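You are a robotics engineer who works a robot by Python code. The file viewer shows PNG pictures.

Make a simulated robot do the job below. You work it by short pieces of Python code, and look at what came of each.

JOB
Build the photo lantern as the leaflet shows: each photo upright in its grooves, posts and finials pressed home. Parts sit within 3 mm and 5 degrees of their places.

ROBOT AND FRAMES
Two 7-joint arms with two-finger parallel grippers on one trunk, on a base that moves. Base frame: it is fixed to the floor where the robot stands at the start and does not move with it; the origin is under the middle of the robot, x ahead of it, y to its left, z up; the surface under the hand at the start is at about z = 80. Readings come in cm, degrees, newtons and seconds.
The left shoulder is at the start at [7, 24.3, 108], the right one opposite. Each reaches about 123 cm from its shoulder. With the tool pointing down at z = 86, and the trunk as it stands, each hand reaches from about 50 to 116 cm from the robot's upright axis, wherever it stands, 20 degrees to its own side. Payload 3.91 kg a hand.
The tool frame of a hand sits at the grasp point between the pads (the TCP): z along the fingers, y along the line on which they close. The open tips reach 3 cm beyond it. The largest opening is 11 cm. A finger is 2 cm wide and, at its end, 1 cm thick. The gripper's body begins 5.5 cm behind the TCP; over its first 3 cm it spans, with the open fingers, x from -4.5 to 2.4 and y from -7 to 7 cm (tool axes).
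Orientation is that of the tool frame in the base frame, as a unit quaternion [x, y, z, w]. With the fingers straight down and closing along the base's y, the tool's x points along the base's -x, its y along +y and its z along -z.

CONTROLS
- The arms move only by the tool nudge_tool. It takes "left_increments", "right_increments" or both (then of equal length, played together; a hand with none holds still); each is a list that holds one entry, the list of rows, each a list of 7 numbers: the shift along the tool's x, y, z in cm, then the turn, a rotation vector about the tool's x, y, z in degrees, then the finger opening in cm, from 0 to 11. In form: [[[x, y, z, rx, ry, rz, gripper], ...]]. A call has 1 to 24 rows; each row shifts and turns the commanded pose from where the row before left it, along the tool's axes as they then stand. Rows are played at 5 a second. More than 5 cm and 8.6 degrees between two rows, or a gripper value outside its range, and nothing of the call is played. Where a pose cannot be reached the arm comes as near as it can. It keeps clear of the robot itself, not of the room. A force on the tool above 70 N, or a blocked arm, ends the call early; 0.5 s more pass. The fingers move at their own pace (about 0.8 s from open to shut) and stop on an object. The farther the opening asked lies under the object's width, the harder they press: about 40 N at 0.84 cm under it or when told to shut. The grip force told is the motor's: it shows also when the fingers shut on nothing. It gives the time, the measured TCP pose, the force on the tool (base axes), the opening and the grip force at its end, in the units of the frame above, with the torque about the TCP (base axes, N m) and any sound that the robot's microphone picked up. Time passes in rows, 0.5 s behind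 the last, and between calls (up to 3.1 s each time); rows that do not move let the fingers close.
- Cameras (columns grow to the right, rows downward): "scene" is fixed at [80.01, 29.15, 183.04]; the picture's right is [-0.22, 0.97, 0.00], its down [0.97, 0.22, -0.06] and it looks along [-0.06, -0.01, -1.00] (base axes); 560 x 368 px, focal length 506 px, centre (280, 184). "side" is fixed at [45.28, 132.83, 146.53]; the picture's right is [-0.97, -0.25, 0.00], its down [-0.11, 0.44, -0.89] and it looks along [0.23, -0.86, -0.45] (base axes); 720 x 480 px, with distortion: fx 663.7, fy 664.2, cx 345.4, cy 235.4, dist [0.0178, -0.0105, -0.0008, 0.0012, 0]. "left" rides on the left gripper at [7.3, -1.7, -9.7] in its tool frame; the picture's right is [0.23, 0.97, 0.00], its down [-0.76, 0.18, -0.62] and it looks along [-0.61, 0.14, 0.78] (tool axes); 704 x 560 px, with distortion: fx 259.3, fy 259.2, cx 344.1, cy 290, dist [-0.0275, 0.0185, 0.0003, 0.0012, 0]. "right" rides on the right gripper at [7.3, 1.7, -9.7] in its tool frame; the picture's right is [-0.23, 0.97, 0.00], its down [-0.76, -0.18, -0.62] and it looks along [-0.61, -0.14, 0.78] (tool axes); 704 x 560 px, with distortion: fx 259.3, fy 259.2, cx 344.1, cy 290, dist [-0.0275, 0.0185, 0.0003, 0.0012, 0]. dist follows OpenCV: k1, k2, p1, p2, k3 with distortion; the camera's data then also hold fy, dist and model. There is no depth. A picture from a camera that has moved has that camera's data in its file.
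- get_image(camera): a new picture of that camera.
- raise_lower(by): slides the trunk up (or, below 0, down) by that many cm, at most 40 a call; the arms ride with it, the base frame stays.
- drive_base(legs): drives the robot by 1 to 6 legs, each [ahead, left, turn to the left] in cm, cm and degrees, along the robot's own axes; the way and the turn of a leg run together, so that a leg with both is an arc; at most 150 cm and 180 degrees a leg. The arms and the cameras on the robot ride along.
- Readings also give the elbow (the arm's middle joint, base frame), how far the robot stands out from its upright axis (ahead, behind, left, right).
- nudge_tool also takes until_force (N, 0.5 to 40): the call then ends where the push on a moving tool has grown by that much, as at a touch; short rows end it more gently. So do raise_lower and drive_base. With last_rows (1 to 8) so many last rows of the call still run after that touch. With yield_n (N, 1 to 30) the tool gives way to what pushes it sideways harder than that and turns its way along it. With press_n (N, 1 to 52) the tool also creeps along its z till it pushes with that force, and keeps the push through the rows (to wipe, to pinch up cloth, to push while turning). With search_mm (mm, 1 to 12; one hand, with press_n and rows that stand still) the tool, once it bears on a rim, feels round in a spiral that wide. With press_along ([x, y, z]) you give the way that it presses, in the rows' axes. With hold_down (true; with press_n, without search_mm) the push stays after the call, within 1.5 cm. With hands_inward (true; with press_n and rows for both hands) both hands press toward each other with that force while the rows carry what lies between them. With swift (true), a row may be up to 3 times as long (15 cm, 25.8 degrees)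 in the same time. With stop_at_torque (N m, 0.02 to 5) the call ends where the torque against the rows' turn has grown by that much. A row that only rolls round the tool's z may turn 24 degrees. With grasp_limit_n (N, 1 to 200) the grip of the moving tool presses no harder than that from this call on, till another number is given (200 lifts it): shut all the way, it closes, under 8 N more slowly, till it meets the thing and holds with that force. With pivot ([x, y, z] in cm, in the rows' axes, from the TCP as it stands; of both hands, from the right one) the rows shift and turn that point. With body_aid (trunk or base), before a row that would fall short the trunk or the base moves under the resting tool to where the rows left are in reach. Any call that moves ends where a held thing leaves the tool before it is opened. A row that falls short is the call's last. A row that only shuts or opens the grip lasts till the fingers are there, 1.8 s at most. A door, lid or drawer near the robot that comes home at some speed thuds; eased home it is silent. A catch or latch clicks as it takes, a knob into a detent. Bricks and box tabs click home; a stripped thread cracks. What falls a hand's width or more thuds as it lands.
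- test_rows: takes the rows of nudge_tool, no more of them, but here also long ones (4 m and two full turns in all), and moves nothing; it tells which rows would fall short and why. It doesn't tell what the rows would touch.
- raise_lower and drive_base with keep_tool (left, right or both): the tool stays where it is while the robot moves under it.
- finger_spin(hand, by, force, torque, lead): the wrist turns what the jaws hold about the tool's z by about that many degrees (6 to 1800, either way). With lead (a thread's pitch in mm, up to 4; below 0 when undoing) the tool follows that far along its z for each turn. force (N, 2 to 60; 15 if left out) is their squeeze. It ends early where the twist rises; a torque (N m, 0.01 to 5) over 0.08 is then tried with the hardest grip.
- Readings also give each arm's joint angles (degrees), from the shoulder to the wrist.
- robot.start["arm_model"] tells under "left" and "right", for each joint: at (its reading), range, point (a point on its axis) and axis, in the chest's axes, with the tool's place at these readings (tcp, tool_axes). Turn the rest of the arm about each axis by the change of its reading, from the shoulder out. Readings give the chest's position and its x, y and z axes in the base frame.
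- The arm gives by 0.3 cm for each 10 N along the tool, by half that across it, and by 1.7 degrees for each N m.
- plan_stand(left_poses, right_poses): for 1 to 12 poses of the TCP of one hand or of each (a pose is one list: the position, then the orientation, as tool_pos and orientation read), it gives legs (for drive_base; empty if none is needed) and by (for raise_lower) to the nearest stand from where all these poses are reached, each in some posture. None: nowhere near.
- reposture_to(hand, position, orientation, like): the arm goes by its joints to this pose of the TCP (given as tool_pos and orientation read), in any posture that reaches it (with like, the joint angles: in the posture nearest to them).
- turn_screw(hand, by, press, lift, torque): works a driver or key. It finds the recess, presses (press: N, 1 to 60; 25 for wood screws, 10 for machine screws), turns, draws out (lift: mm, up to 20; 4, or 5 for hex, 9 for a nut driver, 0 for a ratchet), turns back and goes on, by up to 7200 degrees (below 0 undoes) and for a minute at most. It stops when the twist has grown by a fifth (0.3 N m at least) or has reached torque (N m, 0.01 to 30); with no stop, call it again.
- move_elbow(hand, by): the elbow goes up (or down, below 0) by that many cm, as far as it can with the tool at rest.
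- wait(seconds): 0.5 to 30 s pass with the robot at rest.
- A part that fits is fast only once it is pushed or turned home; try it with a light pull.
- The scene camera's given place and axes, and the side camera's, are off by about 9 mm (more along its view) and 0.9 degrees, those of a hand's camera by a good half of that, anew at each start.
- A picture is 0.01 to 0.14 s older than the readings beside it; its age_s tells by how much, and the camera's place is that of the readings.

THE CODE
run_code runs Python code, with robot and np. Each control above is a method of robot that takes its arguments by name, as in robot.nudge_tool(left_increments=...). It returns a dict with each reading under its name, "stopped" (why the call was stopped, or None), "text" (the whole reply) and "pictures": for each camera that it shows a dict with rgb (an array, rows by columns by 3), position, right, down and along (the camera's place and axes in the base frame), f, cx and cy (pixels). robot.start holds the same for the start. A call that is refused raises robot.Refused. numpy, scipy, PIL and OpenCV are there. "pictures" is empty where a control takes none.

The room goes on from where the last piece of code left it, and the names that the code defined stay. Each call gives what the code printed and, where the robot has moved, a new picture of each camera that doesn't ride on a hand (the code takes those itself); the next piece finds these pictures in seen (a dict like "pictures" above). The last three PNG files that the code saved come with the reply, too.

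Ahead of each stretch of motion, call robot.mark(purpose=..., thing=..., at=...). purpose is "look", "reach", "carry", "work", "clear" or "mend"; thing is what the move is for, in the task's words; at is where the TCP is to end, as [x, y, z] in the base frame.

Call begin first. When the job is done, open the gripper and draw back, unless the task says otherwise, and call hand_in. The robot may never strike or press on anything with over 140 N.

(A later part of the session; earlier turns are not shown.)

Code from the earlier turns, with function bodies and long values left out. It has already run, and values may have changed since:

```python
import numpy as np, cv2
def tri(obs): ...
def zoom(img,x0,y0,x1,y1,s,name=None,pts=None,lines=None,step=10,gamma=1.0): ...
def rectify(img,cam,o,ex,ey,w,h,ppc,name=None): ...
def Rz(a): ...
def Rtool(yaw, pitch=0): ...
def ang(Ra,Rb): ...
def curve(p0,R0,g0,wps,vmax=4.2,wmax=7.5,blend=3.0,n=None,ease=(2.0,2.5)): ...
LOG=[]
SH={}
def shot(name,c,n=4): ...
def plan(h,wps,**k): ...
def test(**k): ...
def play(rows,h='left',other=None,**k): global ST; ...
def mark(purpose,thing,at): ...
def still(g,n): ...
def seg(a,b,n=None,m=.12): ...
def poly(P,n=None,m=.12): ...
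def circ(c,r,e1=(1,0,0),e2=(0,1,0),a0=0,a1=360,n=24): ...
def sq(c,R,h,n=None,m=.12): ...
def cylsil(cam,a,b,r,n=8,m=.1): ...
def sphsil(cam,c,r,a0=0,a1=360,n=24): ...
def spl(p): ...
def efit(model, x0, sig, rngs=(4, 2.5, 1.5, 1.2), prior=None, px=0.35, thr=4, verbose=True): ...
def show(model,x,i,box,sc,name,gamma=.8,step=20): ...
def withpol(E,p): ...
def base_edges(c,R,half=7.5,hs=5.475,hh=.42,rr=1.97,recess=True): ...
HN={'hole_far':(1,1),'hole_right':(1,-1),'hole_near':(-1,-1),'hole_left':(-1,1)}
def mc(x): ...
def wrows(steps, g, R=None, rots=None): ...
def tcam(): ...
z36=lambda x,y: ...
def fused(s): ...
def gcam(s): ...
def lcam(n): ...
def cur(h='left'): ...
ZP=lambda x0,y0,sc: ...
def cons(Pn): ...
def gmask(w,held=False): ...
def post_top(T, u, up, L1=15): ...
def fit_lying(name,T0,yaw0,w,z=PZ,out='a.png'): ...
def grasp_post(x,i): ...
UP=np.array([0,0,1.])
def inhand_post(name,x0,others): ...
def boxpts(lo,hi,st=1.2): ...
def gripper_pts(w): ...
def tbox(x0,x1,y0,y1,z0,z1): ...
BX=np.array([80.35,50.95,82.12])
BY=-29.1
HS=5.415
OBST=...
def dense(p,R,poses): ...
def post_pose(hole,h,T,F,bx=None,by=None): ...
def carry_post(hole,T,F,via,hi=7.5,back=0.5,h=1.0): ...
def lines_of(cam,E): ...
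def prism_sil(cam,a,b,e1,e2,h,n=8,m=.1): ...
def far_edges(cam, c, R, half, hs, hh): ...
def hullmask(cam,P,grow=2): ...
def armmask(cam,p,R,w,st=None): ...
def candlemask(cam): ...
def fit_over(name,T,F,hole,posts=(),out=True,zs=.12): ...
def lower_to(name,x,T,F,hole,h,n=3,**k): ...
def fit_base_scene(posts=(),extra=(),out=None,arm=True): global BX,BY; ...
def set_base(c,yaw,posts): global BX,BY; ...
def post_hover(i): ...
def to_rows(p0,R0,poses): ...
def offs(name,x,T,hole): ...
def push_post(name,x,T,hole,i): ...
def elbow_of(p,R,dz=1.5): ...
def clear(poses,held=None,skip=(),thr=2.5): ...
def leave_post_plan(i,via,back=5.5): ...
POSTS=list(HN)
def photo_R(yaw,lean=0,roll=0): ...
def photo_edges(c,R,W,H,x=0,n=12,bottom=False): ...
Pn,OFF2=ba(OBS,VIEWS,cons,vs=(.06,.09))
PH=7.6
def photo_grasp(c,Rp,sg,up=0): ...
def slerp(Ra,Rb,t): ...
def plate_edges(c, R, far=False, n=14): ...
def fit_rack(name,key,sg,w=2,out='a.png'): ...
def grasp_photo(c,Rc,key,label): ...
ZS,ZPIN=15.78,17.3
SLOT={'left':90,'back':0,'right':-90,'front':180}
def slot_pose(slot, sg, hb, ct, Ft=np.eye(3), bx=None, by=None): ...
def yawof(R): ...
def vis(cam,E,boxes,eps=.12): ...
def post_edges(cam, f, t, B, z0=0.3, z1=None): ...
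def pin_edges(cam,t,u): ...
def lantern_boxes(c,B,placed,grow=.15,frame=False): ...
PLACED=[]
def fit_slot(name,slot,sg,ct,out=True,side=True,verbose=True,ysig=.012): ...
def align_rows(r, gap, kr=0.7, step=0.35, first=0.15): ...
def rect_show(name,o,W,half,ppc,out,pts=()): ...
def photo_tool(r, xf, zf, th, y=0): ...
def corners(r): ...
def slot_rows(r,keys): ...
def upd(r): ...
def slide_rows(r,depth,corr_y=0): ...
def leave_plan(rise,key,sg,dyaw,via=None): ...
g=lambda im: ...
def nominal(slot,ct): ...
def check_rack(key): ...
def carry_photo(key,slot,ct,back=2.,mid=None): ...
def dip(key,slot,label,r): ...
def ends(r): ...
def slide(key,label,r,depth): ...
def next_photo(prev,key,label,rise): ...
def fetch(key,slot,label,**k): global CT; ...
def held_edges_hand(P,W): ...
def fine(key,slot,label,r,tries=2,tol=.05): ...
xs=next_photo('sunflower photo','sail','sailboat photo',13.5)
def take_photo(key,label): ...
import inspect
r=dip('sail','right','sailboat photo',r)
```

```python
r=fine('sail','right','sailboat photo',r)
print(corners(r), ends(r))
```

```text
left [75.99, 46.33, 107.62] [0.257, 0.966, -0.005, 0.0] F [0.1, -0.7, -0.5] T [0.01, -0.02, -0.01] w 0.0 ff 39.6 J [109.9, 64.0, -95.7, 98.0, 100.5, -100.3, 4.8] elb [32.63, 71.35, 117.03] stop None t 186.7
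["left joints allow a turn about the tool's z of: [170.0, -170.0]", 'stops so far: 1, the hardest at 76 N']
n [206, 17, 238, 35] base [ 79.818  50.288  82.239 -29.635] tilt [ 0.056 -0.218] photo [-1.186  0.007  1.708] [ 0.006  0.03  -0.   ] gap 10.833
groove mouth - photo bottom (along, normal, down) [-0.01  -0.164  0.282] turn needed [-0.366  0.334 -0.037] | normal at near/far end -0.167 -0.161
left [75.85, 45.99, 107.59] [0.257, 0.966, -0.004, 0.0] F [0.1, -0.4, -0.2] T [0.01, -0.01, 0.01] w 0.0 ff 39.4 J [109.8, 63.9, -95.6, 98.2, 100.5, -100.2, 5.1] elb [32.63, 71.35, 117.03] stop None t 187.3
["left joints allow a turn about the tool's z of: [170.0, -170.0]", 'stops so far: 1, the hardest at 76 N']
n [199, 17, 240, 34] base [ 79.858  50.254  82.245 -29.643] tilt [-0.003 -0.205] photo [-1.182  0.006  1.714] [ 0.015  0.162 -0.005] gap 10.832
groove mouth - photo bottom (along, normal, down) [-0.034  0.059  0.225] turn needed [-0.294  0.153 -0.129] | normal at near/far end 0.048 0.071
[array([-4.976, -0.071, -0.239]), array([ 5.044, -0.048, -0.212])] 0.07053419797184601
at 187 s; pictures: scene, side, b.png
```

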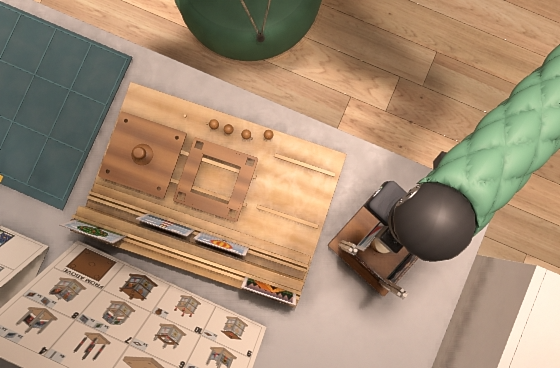

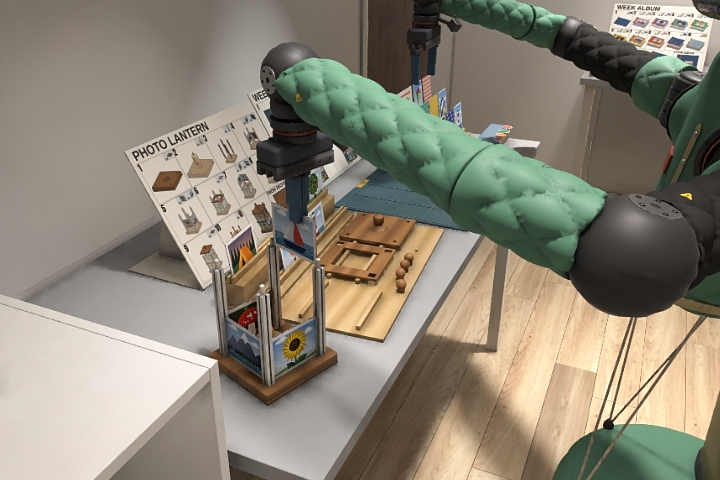

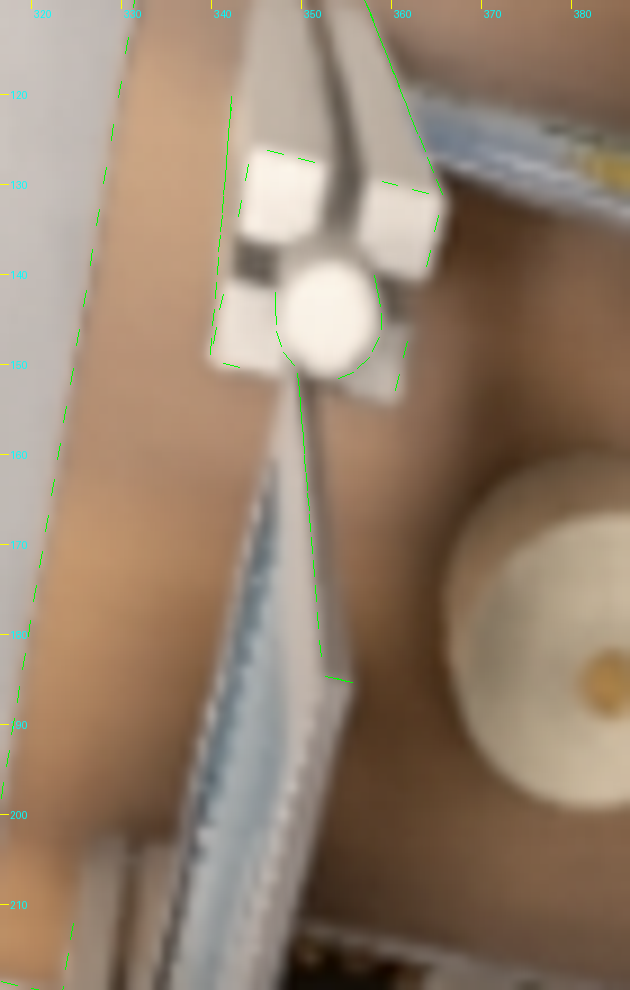

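```python
for cy in (0,.5,1):
    rows,q=slide_rows(r,ZS,corr_y=cy); print(cy,q); print(np.round(rows[:5],3))
```

```text
0 [76.007 46.155 91.534]
[[0.001 0.001 0.14  0.    0.    0.    0.   ]
 [0.001 0.001 0.14  0.    0.    0.    0.   ]
 [0.001 0.001 0.14  0.    0.    0.    0.   ]
 [0.001 0.001 0.14  0.    0.    0.    0.   ]
 [0.001 0.001 0.14  0.    0.    0.    0.   ]]
0.5 [76.007 46.155 91.534]
[[0.002 0.501 0.138 0.    0.    0.    0.   ]
 [0.001 0.001 0.14  0.    0.    0.    0.   ]
 [0.001 0.001 0.14  0.    0.    0.    0.   ]
 [0.001 0.001 0.14  0.    0.    0.    0.   ]
 [0.001 0.001 0.14  0.    0.    0.    0.   ]]
1 [76.007 46.155 91.534]
[[0.003 1.001 0.135 0.    0.    0.    0.   ]
 [0.001 0.001 0.14  0.    0.    0.    0.   ]
 [0.001 0.001 0.14  0.    0.    0.    0.   ]
 [0.001 0.001 0.14  0.    0.    0.    0.   ]
 [0.001 0.001 0.14  0.    0.    0.    0.   ]]
at 187 s; pictures: none, as the robot has not moved
```

```python
def slide(key,label,r,depth,corr_y=0):
    rows,q=slide_rows(r,depth,corr_y=corr_y)
    mark('work',label,q); play(rows,until_force=4); d=cur()[0]-q; print('end - planned',d); shot(key+'_in','left')
    zoom(shot('tmp','side',6),190,200,345,420,4.5,'c.png',gamma=.8); return d
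d=slide('sail','sailboat photo',r,ZS,.045)
```

```text
left [75.79, 46.08, 91.5] [0.254, 0.967, -0.005, 0.001] F [0.6, -0.5, 2.6] T [-0.02, -0.05, -0.02] w 0.0 ff 39.7 J [99.8, 66.1, -99.2, 101.8, 94.0, -88.2, 6.0] elb [32.06, 72.2, 111.79] stop stopped in row 22 (left hand): the force on the tool changed by as much as was asked; the commanded pose now lies on the row's line, as far along as the tool got t 195.9
["left joints allow a turn about the tool's z of: [170.0, -160.0]", 'stops so far: 1, the hardest at 76 N', "stopped in row 22 (left hand): the force on the tool changed by as much as was asked; the commanded pose now lies on the row's line, as far along as the tool got"]
end - planned [-0.021  0.035 -0.082]
at 196 s; pictures: scene, side, c.png
```

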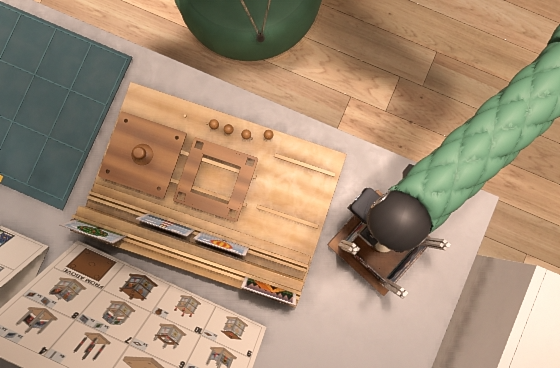

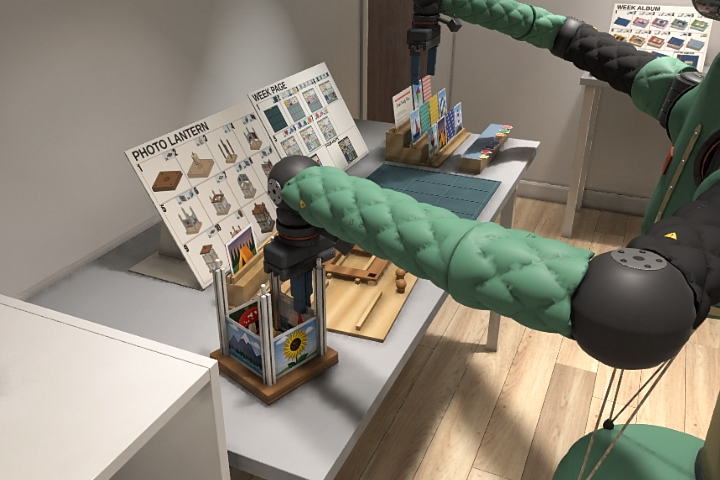

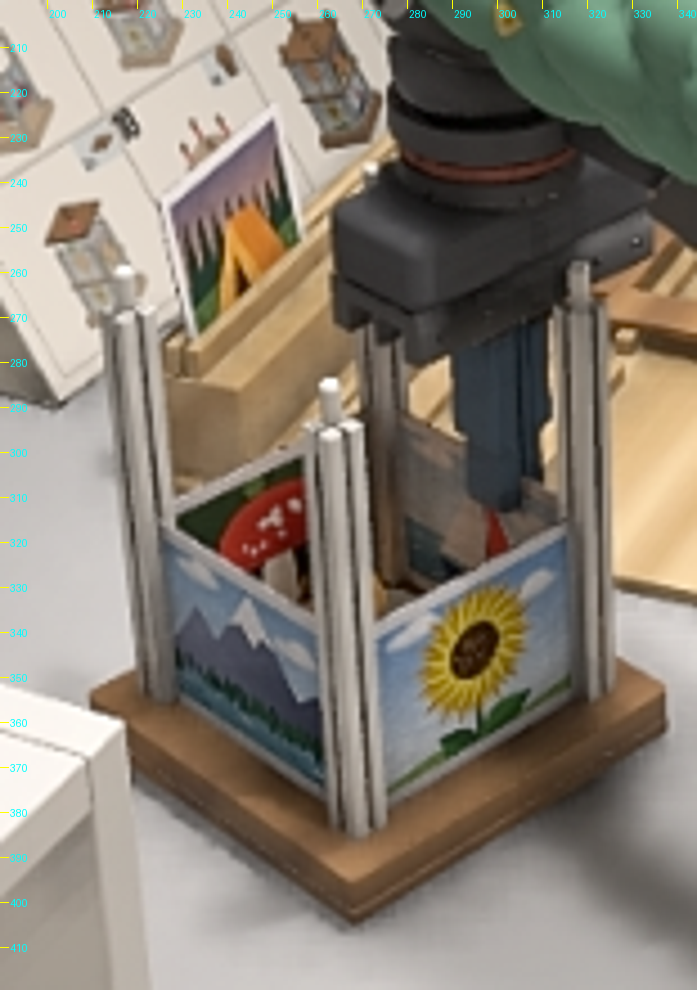

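```python
PLACED.append(('right',0))
for k,v in SH.items():
    try:
        c=lcam(k); u=c.proj(np.array([74.8,15.1,82.25])); print(k,np.round(c.pos if hasattr(c,'pos') else c.p,1),np.round(u))
    except Exception as e: print(k,'-',str(e)[:40])
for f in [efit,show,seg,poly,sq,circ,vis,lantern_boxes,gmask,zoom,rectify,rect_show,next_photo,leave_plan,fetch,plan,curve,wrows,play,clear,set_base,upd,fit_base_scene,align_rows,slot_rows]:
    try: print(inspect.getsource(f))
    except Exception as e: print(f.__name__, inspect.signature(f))
```

```text
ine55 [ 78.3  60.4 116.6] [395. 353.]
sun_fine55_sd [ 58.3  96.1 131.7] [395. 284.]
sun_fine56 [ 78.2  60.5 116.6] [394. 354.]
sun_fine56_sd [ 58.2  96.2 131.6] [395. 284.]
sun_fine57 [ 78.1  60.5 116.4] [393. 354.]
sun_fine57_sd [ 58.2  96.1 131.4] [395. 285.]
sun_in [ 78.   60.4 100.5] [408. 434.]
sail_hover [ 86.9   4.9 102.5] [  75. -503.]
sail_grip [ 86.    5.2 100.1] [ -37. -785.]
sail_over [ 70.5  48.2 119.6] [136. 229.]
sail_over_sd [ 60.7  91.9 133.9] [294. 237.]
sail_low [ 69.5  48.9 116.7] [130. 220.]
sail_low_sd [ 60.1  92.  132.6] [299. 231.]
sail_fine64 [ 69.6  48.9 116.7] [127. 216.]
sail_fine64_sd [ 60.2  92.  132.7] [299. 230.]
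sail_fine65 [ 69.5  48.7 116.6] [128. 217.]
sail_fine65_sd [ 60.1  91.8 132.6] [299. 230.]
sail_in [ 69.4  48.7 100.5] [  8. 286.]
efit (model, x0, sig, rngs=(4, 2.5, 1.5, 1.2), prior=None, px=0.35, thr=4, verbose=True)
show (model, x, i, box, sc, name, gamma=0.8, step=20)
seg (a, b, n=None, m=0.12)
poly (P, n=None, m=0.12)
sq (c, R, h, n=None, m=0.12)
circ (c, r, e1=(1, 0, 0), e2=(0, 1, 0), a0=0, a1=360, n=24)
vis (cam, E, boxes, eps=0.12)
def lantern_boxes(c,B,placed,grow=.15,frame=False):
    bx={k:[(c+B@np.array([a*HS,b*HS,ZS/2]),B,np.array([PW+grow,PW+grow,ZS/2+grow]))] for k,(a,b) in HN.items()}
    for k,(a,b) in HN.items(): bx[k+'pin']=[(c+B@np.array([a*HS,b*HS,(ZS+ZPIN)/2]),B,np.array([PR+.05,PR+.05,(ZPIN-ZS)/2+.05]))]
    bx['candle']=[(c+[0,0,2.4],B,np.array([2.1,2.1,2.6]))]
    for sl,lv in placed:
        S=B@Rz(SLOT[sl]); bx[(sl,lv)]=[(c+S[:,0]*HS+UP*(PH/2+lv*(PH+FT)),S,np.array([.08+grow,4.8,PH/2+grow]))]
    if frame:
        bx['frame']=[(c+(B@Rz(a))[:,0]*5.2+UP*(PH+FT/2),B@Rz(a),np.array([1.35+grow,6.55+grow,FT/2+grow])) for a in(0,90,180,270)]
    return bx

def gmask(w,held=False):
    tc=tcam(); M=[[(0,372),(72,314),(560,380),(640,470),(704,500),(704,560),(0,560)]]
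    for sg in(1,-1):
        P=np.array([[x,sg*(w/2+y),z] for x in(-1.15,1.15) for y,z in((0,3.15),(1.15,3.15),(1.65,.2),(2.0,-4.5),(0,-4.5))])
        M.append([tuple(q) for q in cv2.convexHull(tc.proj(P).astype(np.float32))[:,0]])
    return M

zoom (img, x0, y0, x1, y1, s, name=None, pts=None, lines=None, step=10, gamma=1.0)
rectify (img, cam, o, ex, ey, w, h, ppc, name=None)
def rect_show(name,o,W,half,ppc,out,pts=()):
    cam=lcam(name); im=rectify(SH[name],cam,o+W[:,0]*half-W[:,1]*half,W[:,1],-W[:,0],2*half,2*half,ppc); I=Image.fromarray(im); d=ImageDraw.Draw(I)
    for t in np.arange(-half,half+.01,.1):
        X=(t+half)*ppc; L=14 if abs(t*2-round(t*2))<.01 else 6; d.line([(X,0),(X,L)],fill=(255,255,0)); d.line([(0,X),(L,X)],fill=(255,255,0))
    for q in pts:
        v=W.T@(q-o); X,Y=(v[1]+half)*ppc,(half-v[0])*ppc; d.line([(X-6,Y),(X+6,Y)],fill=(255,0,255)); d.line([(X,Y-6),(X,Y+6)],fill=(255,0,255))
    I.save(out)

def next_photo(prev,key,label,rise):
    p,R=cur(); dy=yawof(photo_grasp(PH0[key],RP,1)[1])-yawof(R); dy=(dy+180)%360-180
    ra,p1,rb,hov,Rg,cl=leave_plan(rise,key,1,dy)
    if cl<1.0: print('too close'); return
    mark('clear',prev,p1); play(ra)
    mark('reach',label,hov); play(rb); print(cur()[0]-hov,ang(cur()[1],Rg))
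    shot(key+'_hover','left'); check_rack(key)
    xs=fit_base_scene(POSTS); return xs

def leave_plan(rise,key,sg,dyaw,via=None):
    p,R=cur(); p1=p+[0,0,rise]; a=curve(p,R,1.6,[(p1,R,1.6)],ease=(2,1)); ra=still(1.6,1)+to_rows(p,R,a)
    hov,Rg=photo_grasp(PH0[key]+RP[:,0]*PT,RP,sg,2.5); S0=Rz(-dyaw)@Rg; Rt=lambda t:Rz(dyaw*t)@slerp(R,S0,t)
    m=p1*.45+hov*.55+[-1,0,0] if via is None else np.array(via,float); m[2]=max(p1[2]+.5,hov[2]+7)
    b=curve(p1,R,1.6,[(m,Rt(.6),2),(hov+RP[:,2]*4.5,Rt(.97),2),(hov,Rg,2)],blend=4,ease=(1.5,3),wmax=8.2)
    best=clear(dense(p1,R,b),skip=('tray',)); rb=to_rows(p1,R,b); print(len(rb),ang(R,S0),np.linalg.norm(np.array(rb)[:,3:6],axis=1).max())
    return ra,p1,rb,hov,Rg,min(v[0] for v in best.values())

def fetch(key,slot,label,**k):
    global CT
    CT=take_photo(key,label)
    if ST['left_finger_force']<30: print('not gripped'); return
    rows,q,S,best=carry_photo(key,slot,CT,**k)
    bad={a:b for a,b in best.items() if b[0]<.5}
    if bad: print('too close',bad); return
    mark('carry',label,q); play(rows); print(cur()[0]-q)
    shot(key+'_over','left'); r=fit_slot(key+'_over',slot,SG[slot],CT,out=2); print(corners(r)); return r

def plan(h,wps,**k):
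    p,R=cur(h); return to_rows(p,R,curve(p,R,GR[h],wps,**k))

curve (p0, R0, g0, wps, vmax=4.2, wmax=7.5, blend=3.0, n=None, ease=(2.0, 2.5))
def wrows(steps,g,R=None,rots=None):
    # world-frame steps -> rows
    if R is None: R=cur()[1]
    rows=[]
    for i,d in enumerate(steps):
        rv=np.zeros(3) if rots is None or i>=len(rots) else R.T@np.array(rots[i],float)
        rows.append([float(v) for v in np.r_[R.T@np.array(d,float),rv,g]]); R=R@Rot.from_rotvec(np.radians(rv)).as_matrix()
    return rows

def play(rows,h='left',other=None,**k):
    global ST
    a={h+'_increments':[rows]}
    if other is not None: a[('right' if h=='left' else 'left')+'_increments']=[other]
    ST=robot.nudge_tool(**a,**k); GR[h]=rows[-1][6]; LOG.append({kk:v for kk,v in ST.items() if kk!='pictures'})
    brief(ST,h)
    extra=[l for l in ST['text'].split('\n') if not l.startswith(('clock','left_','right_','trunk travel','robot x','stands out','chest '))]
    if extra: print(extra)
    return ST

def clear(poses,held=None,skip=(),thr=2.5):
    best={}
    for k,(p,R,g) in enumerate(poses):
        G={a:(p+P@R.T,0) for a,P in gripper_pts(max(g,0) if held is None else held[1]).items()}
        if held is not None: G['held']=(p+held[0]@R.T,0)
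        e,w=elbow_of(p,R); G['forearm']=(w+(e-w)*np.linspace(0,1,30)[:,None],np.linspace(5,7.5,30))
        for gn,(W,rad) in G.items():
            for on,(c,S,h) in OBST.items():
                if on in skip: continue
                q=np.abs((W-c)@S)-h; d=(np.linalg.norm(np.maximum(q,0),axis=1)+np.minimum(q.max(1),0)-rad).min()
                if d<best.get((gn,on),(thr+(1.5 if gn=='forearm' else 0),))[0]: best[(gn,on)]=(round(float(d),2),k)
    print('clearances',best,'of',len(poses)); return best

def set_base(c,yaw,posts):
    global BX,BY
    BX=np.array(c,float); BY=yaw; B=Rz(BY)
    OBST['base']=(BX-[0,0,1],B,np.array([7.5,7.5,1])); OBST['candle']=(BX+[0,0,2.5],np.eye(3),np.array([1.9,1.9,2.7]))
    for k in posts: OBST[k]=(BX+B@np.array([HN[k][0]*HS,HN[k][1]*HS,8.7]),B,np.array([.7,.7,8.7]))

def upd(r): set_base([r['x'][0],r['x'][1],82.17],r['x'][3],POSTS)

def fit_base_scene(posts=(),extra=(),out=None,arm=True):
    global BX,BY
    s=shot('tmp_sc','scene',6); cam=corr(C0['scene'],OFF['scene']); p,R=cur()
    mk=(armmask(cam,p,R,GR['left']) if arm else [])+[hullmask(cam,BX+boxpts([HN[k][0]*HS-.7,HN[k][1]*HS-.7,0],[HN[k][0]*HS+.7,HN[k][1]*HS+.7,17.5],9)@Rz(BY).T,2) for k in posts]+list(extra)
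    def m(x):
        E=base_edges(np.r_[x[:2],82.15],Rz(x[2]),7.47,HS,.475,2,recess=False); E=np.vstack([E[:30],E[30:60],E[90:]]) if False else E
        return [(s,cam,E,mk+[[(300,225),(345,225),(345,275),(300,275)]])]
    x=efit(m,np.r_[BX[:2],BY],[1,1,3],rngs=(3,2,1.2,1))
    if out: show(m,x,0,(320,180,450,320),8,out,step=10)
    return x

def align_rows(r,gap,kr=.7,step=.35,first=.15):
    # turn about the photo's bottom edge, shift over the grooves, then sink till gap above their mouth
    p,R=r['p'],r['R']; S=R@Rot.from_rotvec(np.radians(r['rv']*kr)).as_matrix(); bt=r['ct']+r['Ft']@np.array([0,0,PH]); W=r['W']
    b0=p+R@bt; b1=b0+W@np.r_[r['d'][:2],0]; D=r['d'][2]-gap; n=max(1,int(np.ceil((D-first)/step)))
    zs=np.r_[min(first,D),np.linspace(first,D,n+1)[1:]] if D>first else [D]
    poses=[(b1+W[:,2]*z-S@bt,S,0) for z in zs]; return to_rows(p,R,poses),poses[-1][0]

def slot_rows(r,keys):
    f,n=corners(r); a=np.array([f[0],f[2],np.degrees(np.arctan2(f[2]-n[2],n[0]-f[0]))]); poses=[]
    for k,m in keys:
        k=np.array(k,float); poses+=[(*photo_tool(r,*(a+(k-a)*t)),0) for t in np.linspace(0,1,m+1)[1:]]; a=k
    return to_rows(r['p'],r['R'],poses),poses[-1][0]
at 196 s; pictures: none, as the robot has not moved
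```

```python
FC=np.array([74.8,15.1,82.25]); cand=[]
for k,v in SH.items():
    if k.endswith('_sd') or k.startswith('tmp'): continue
    try:
        c=lcam(k); pos=c.pos if hasattr(c,'pos') else c.p
        if v['rgb'].shape[1]!=704 : continue
        u=c.proj(FC); d=np.linalg.norm(pos-FC)
        if 0<u[0]<704 and 0<u[1]<380 and d<36: cand.append((round(d,1),k,np.round(pos,1),np.round(u)))
    except Exception as e: pass
for c in sorted(cand,key=lambda a:a[0]): print(c)
print(OBST.keys()); print({k:np.round(v,2) for k,v in Pn.items() if k.startswith(('frame','roof','fin'))})
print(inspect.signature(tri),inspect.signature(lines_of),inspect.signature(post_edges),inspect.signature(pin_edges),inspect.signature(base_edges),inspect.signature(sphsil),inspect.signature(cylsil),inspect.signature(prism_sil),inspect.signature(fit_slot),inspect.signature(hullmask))
```

```text
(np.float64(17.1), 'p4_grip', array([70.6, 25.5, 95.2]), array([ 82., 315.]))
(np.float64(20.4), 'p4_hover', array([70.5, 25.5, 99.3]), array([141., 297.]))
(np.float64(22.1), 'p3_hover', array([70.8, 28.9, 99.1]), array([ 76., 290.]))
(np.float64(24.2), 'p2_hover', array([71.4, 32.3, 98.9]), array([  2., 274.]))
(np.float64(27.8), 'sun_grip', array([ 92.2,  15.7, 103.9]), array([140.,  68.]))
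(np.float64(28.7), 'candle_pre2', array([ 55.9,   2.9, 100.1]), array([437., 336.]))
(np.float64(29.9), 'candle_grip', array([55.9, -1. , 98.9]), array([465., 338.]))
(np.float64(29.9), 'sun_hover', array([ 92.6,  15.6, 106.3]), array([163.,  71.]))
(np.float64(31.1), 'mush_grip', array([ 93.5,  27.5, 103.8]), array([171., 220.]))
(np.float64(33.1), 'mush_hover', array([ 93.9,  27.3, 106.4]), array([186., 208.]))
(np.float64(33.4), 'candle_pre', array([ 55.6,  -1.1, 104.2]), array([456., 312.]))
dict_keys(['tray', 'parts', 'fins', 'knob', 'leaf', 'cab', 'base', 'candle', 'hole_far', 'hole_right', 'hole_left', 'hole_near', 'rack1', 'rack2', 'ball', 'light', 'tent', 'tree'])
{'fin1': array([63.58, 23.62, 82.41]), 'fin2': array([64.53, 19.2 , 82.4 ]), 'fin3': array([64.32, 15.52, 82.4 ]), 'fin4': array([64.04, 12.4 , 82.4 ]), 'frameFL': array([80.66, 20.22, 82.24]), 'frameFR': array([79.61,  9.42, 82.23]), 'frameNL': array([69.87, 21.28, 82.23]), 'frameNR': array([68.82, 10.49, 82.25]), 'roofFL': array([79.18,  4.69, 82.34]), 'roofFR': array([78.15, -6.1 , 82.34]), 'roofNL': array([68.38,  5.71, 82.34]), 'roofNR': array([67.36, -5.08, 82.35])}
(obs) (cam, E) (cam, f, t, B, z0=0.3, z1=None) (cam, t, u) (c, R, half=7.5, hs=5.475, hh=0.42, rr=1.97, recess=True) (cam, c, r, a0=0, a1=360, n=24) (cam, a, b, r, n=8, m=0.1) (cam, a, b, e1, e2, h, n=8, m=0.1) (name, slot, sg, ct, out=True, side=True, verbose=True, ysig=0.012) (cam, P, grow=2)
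at 196 s; pictures: none, as the robot has not moved
```

```python
zoom(SH['p4_hover'],0,120,280,420,3.5,'a.png',gamma=.9,step=20)
zoom(SH['p4_grip'],0,120,280,420,3.5,'b.png',gamma=.9,step=20)
zoom(SH['sun_grip'],20,0,300,200,4,'c.png',gamma=.9,step=20)
```

```text
at 196 s; pictures: a.png, b.png, c.png
```

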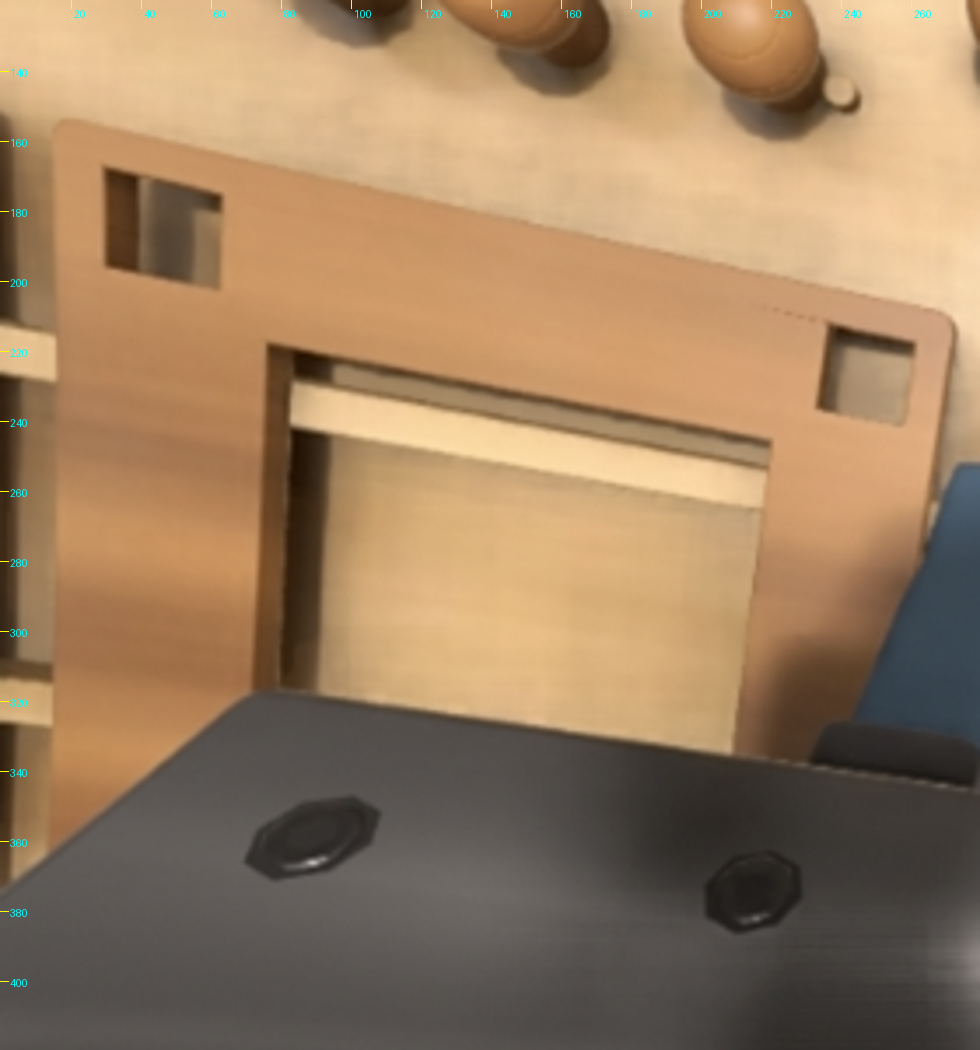

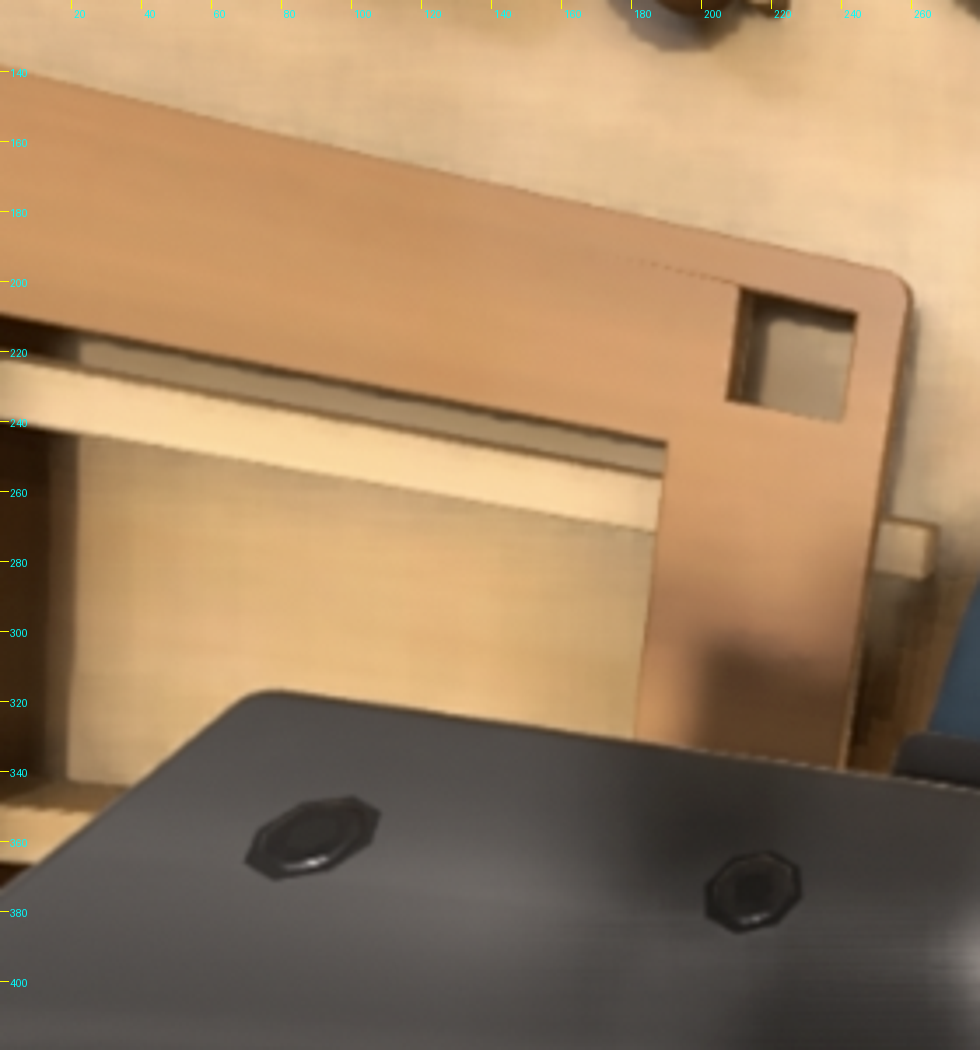

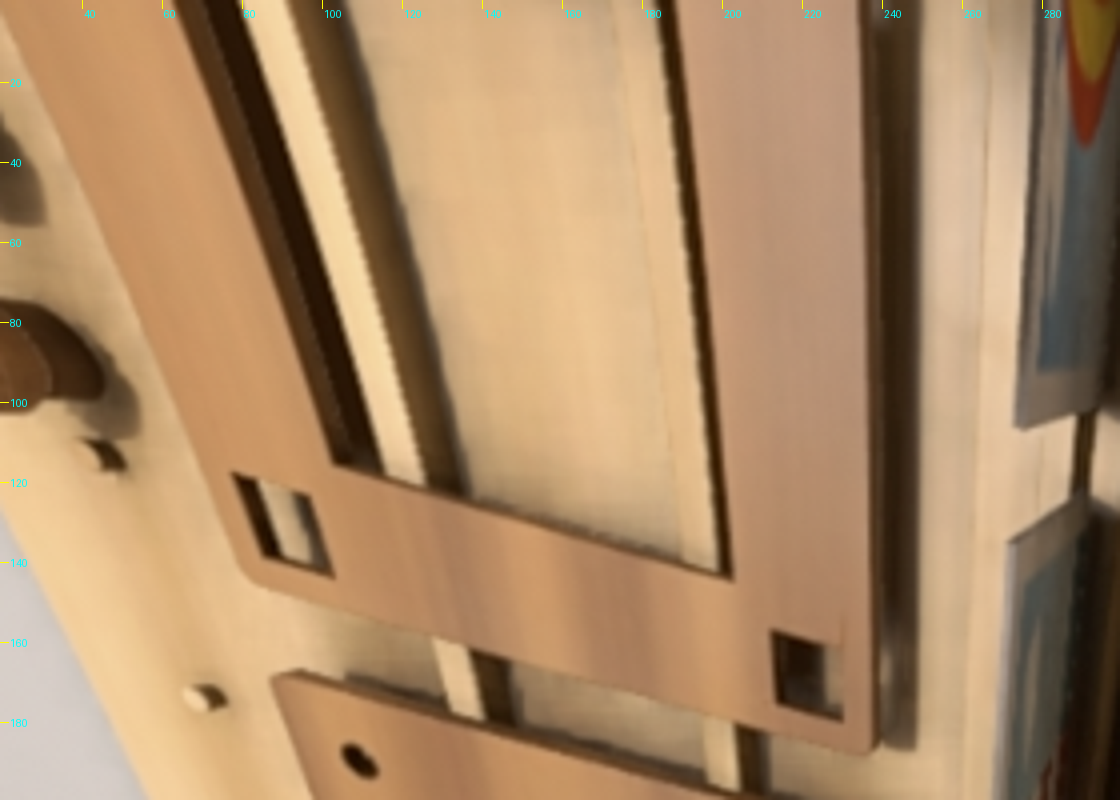

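```python
print(np.shape(seg(np.zeros(3),np.array([2.,0,0]),4)), seg(np.zeros(3),np.array([2.,0,0]),4)[0], np.shape(sq(np.zeros(3),np.eye(3),1)))
def frame_top(c,F,fh,fw,hh,hs=None,which=HN):
    hs=HS if hs is None else hs
    E=[sq(c,F,fh,24,.06),sq(c,F,fw,14,.05)]+[sq(c+F@np.array([a*hs,b*hs,0]),F,hh,5,.15) for a,b in which.values()]
    return np.vstack(E)
names=['p4_grip','p4_hover','p3_hover','sun_grip','mush_grip']
for n in names:
    def m(x): return [(SH[n],lcam(n),frame_top(np.r_[x[:2],x[6]],Rz(x[2]),x[3],x[4],x[5]),gmask(3))]
    x=efit(m,np.array([74.74,15.35,-5.55,6.7,3.9,.75,82.24]),[.5,.5,1,.3,.3,.1,.3],rngs=(5,3,1.5,1.2)); print(n,np.round(x,3))
    if n=='p4_hover': show(m,x,0,(0,120,280,420),3.5,'a.png')
```

```text
(4, 6) [0.24 0.   0.   1.   0.   0.  ] (24, 6)
fit [(62, 0.11)] x [74.705 15.408 -5.524  6.786  3.997  0.746 82.231] sd [0.019 0.093 0.049 0.031 0.032 0.017 0.287]
p4_grip [74.705 15.408 -5.524  6.786  3.997  0.746 82.231]
fit [(122, 0.1)] x [74.701 15.386 -5.488  6.79   3.987  0.757 82.302] sd [0.004 0.009 0.03  0.005 0.004 0.003 0.013]
p4_hover [74.701 15.386 -5.488  6.79   3.987  0.757 82.302]
fit [(81, 0.1)] x [74.803 15.158 -5.541  6.817  3.949  0.767 81.96 ] sd [0.005 0.017 0.052 0.008 0.006 0.005 0.03 ]
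p3_hover [74.803 15.158 -5.541  6.817  3.949  0.767 81.96 ]
fit [(119, 0.09)] x [74.902 15.262 -5.58   6.791  3.692  0.746 82.258] sd [0.02  0.007 0.047 0.008 0.008 0.005 0.025]
sun_grip [74.902 15.262 -5.58   6.791  3.692  0.746 82.258]
fit [(230, 0.08)] x [74.832 15.206 -5.556  6.781  3.965  0.74  82.228] sd [0.016 0.01  0.036 0.007 0.006 0.004 0.018]
mush_grip [74.832 15.206 -5.556  6.781  3.965  0.74  82.228]
at 196 s; pictures: a.png
```

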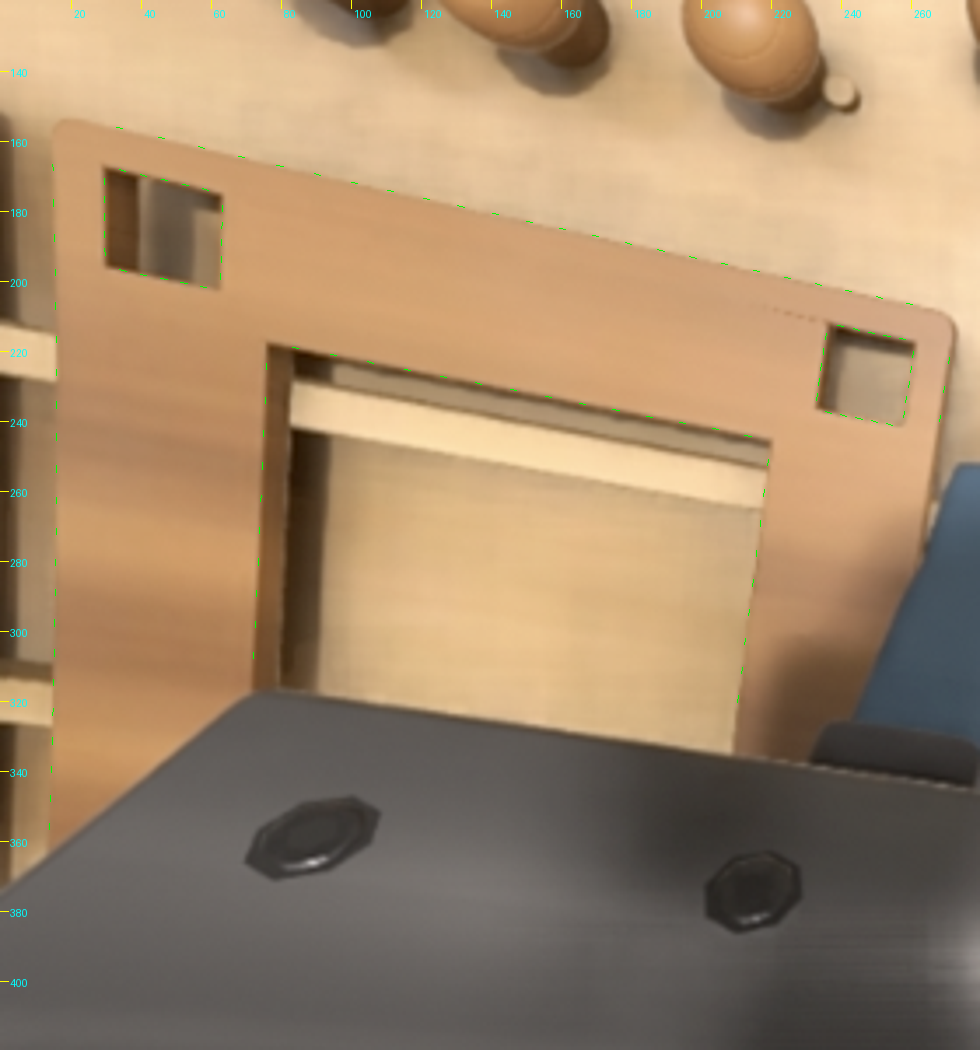

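```python
FH,FW,FHH=6.79,3.99,.755
n='p4_hover'; cam=lcam(n); c=np.array([74.701,15.386,82.302]); F=Rz(-5.49)
def m(x): return [(SH[n],cam,np.vstack([seg(c+F@[-3.0,-FW,-x[0]],c+F@[-2.4,-FW,-x[0]],4),seg(c+F@[-HS-.4,-HS-FHH,-x[0]],c+F@[-HS+.6,-HS-FHH,-x[0]],6)]),[])]
x=efit(m,np.array([.5]),[.3],rngs=(2,1.5,1.2)); print('thick',x)
zt=82.302-x[0]
for u in [(90,230.5),(90,243),(200,250),(200,262),(5,314.5),(5,326)]: print(u,np.round(F.T@(cam.onz(np.array(u,float),zt)-c),2))
cam2=lcam('p4_grip')
for u in [(267,270),(265,285)]: print(u,np.round(F.T@(cam2.onz(np.array(u,float),zt-.07)-[74.705,15.408,82.23]),2))
print({k:(np.round(v[0],1),np.round(v[2],1)) for k,v in OBST.items()})
G=gripper_pts(2.8); print({k:(P.min(0).round(1),P.max(0).round(1)) for k,P in G.items()})
```

```text
fit [(10, 0.04)] x [0.479] sd [0.006]
thick [0.479]
(90, 230.5) [-3.34 -3.62 -0.48]
(90, 243) [-2.59 -3.58 -0.48]
(200, 250) [-3.42  2.67 -0.48]
(200, 262) [-2.66  2.76 -0.48]
(5, 314.5) [ 2.63 -7.72 -0.48]
(5, 326) [ 3.35 -7.71 -0.48]
(267, 270) [-3.46  7.57 -0.48]
(265, 285) [-2.68  7.59 -0.48]
{'tray': (array([77.2, 14.9, 79.8]), array([16. , 23.6,  0.8])), 'parts': (array([73.4,  6.9, 81.2]), array([ 8. , 15. ,  1.2])), 'fins': (array([63.6, 17.3, 81.8]), array([1.8, 7.5, 1.8])), 'knob': (array([72.1, -1.6, 82.6]), array([1.5, 1.5, 2.6])), 'leaf': (array([100. , -13.7,  93.3]), array([45. , 15.2,  0.3])), 'cab': (array([102.9,  93.1,  49. ]), array([20., 25., 49.])), 'base': (array([79.9, 50.3, 81.2]), array([7.5, 7.5, 1. ])), 'candle': (array([79.9, 50.3, 84.7]), array([1.9, 1.9, 2.7])), 'hole_far': (array([87.2, 52.3, 90.9]), array([0.7, 0.7, 8.7])), 'hole_right': (array([81.9, 42.9, 90.9]), array([0.7, 0.7, 8.7])), 'hole_left': (array([77.8, 57.6, 90.9]), array([0.7, 0.7, 8.7])), 'hole_near':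 (array([72.5, 48.2, 90.9]), array([0.7, 0.7, 8.7])), 'rack1': (array([85.7, 14.2, 81.5]), array([ 2.5, 23.5,  1.5])), 'rack2': (array([90.7, 13.7, 83.5]), array([ 2.5, 23.5,  3.5])), 'ball': (array([86.6, 19.9, 85.3]), array([0.1, 5. , 3.8])), 'light': (array([85.5,  8.6, 85.3]), array([0.1, 5. , 3.8])), 'tent': (array([92.6, 30.9, 89.3]), array([0.1, 5. , 3.8])), 'tree': (array([89.3, -3.2, 89.3]), array([0.1, 5. , 3.8]))}
{'fing': (array([-1.1, -3. , -5.5]), array([1.1, 3. , 3. ])), 'body': (array([ -4.5,  -7. , -11. ]), array([ 2.4,  7. , -5.5])), 'cam': (array([  3. ,  -3.4, -15. ]), array([ 9.6,  0.5, -8.3])), 'wrist': (array([ -5.7,  -5.4, -24.7]), array([  5.7,   5.8, -10.8]))}
at 196 s; pictures: none, as the robot has not moved
```

```python
FT=.5; FC=np.array([74.75,15.33,82.27]); FY=-5.53; BAR=(FH+FW)/2
def frame_grasp(c,yaw,up=0): return c+Rz(yaw)@np.array([-1,BAR,0])+[0,0,1.73+up], Rtool(yaw,0)
p,R=cur(); B=Rz(BY); hov,Rg=frame_grasp(FC,FY,3.6)
p1=p+[0,0,4.6]
ra=still(1.6,1)+to_rows(p,R,curve(p,R,1.6,[(p1,R,1.6)],ease=(2,1)))
m1=p1-B[:,1]*5+[0,0,1]
b=curve(p1,R,1.6,[(m1,R,2.2),(hov+[0,1.5,3.5],slerp(R,Rg,.95),4.4),(hov,Rg,4.4)],blend=4,ease=(1.5,3),wmax=8)
for sl,lv in PLACED:
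    S=B@Rz(SLOT[sl]); OBST['ph_'+sl]=(BX+S[:,0]*HS+UP*PH/2,S,np.array([.1,5,PH/2]))
best=clear(dense(p1,R,b)); rb=to_rows(p1,R,b); print(len(ra),len(rb),hov); test(left=ra+rb)
```

```text
clearances {('fing', 'hole_near'): (2.24, 1), ('body', 'hole_near'): (2.35, 0), ('body', 'hole_right'): (1.81, 5), ('fing', 'parts'): (2.2, 17)} of 18
4 9 [74.274 20.791 87.6  ]
every row is in reach
at 196 s; pictures: scene, side
```

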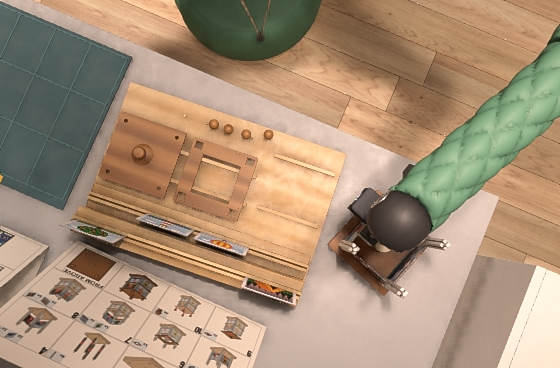

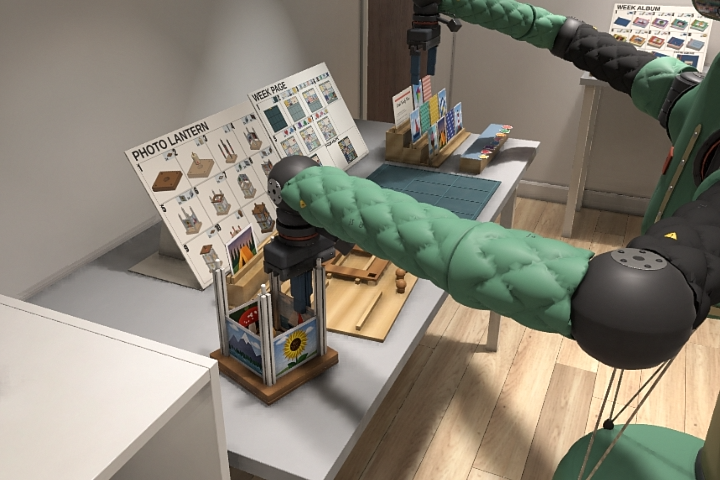

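```python
mark('clear','sailboat photo',p1); play(ra)
mark('reach','mid frame',hov); play(rb); print(cur()[0]-hov,ang(cur()[1],Rg))
n='frame_hover'; shot(n,'left')
def m(x): return [(SH[n],lcam(n),frame_top(np.r_[x[:2],x[3]],Rz(x[2]),FH,FW,FHH),gmask(4.4))]
x=efit(m,np.r_[FC[:2],FY,FC[2]],[.5,.5,1,.3],rngs=(6,3,1.5,1.2)); show(m,x,0,(60,60,520,400),2.2,'a.png'); XF=x
zoom(shot('tmp','side',6),190,200,345,420,4.5,'c.png',gamma=.8)
xs=fit_base_scene(POSTS)
```

```text
left [75.7, 46.09, 95.98] [0.254, 0.967, -0.005, 0.0] F [0.0, -0.2, 0.1] T [-0.03, -0.02, -0.02] w 1.61 ff 0.2 J [101.1, 65.8, -96.8, 101.3, 95.3, -91.8, 6.0] elb [31.98, 72.08, 113.61] stop None t 197.6
["left joints allow a turn about the tool's z of: [170.0, -160.0]", 'stops so far: 1, the hardest at 76 N']
left [73.92, 20.86, 87.6] [0.048, 0.999, 0.002, 0.0] F [-0.4, 0.0, -0.3] T [0.0, -0.02, 0.0] w 4.42 ff 0.0 J [96.0, 48.6, -98.8, 109.5, 91.7, -84.6, 55.1] elb [45.49, 62.38, 111.83] stop None t 200.7
["left joints allow a turn about the tool's z of: [220.0, -120.0]", 'stops so far: 1, the hardest at 76 N']
[-0.098  0.238 -0.018] 0.2837733090881286
fit [(199, 0.21)] x [74.729 15.387 -5.718 82.284] sd [0.002 0.003 0.023 0.005]
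fit [(84, 0.08)] x [ 79.59   50.331 -29.55 ] sd [0.013 0.011 0.144]
at 201 s; pictures: scene, side, a.png, c.png
```

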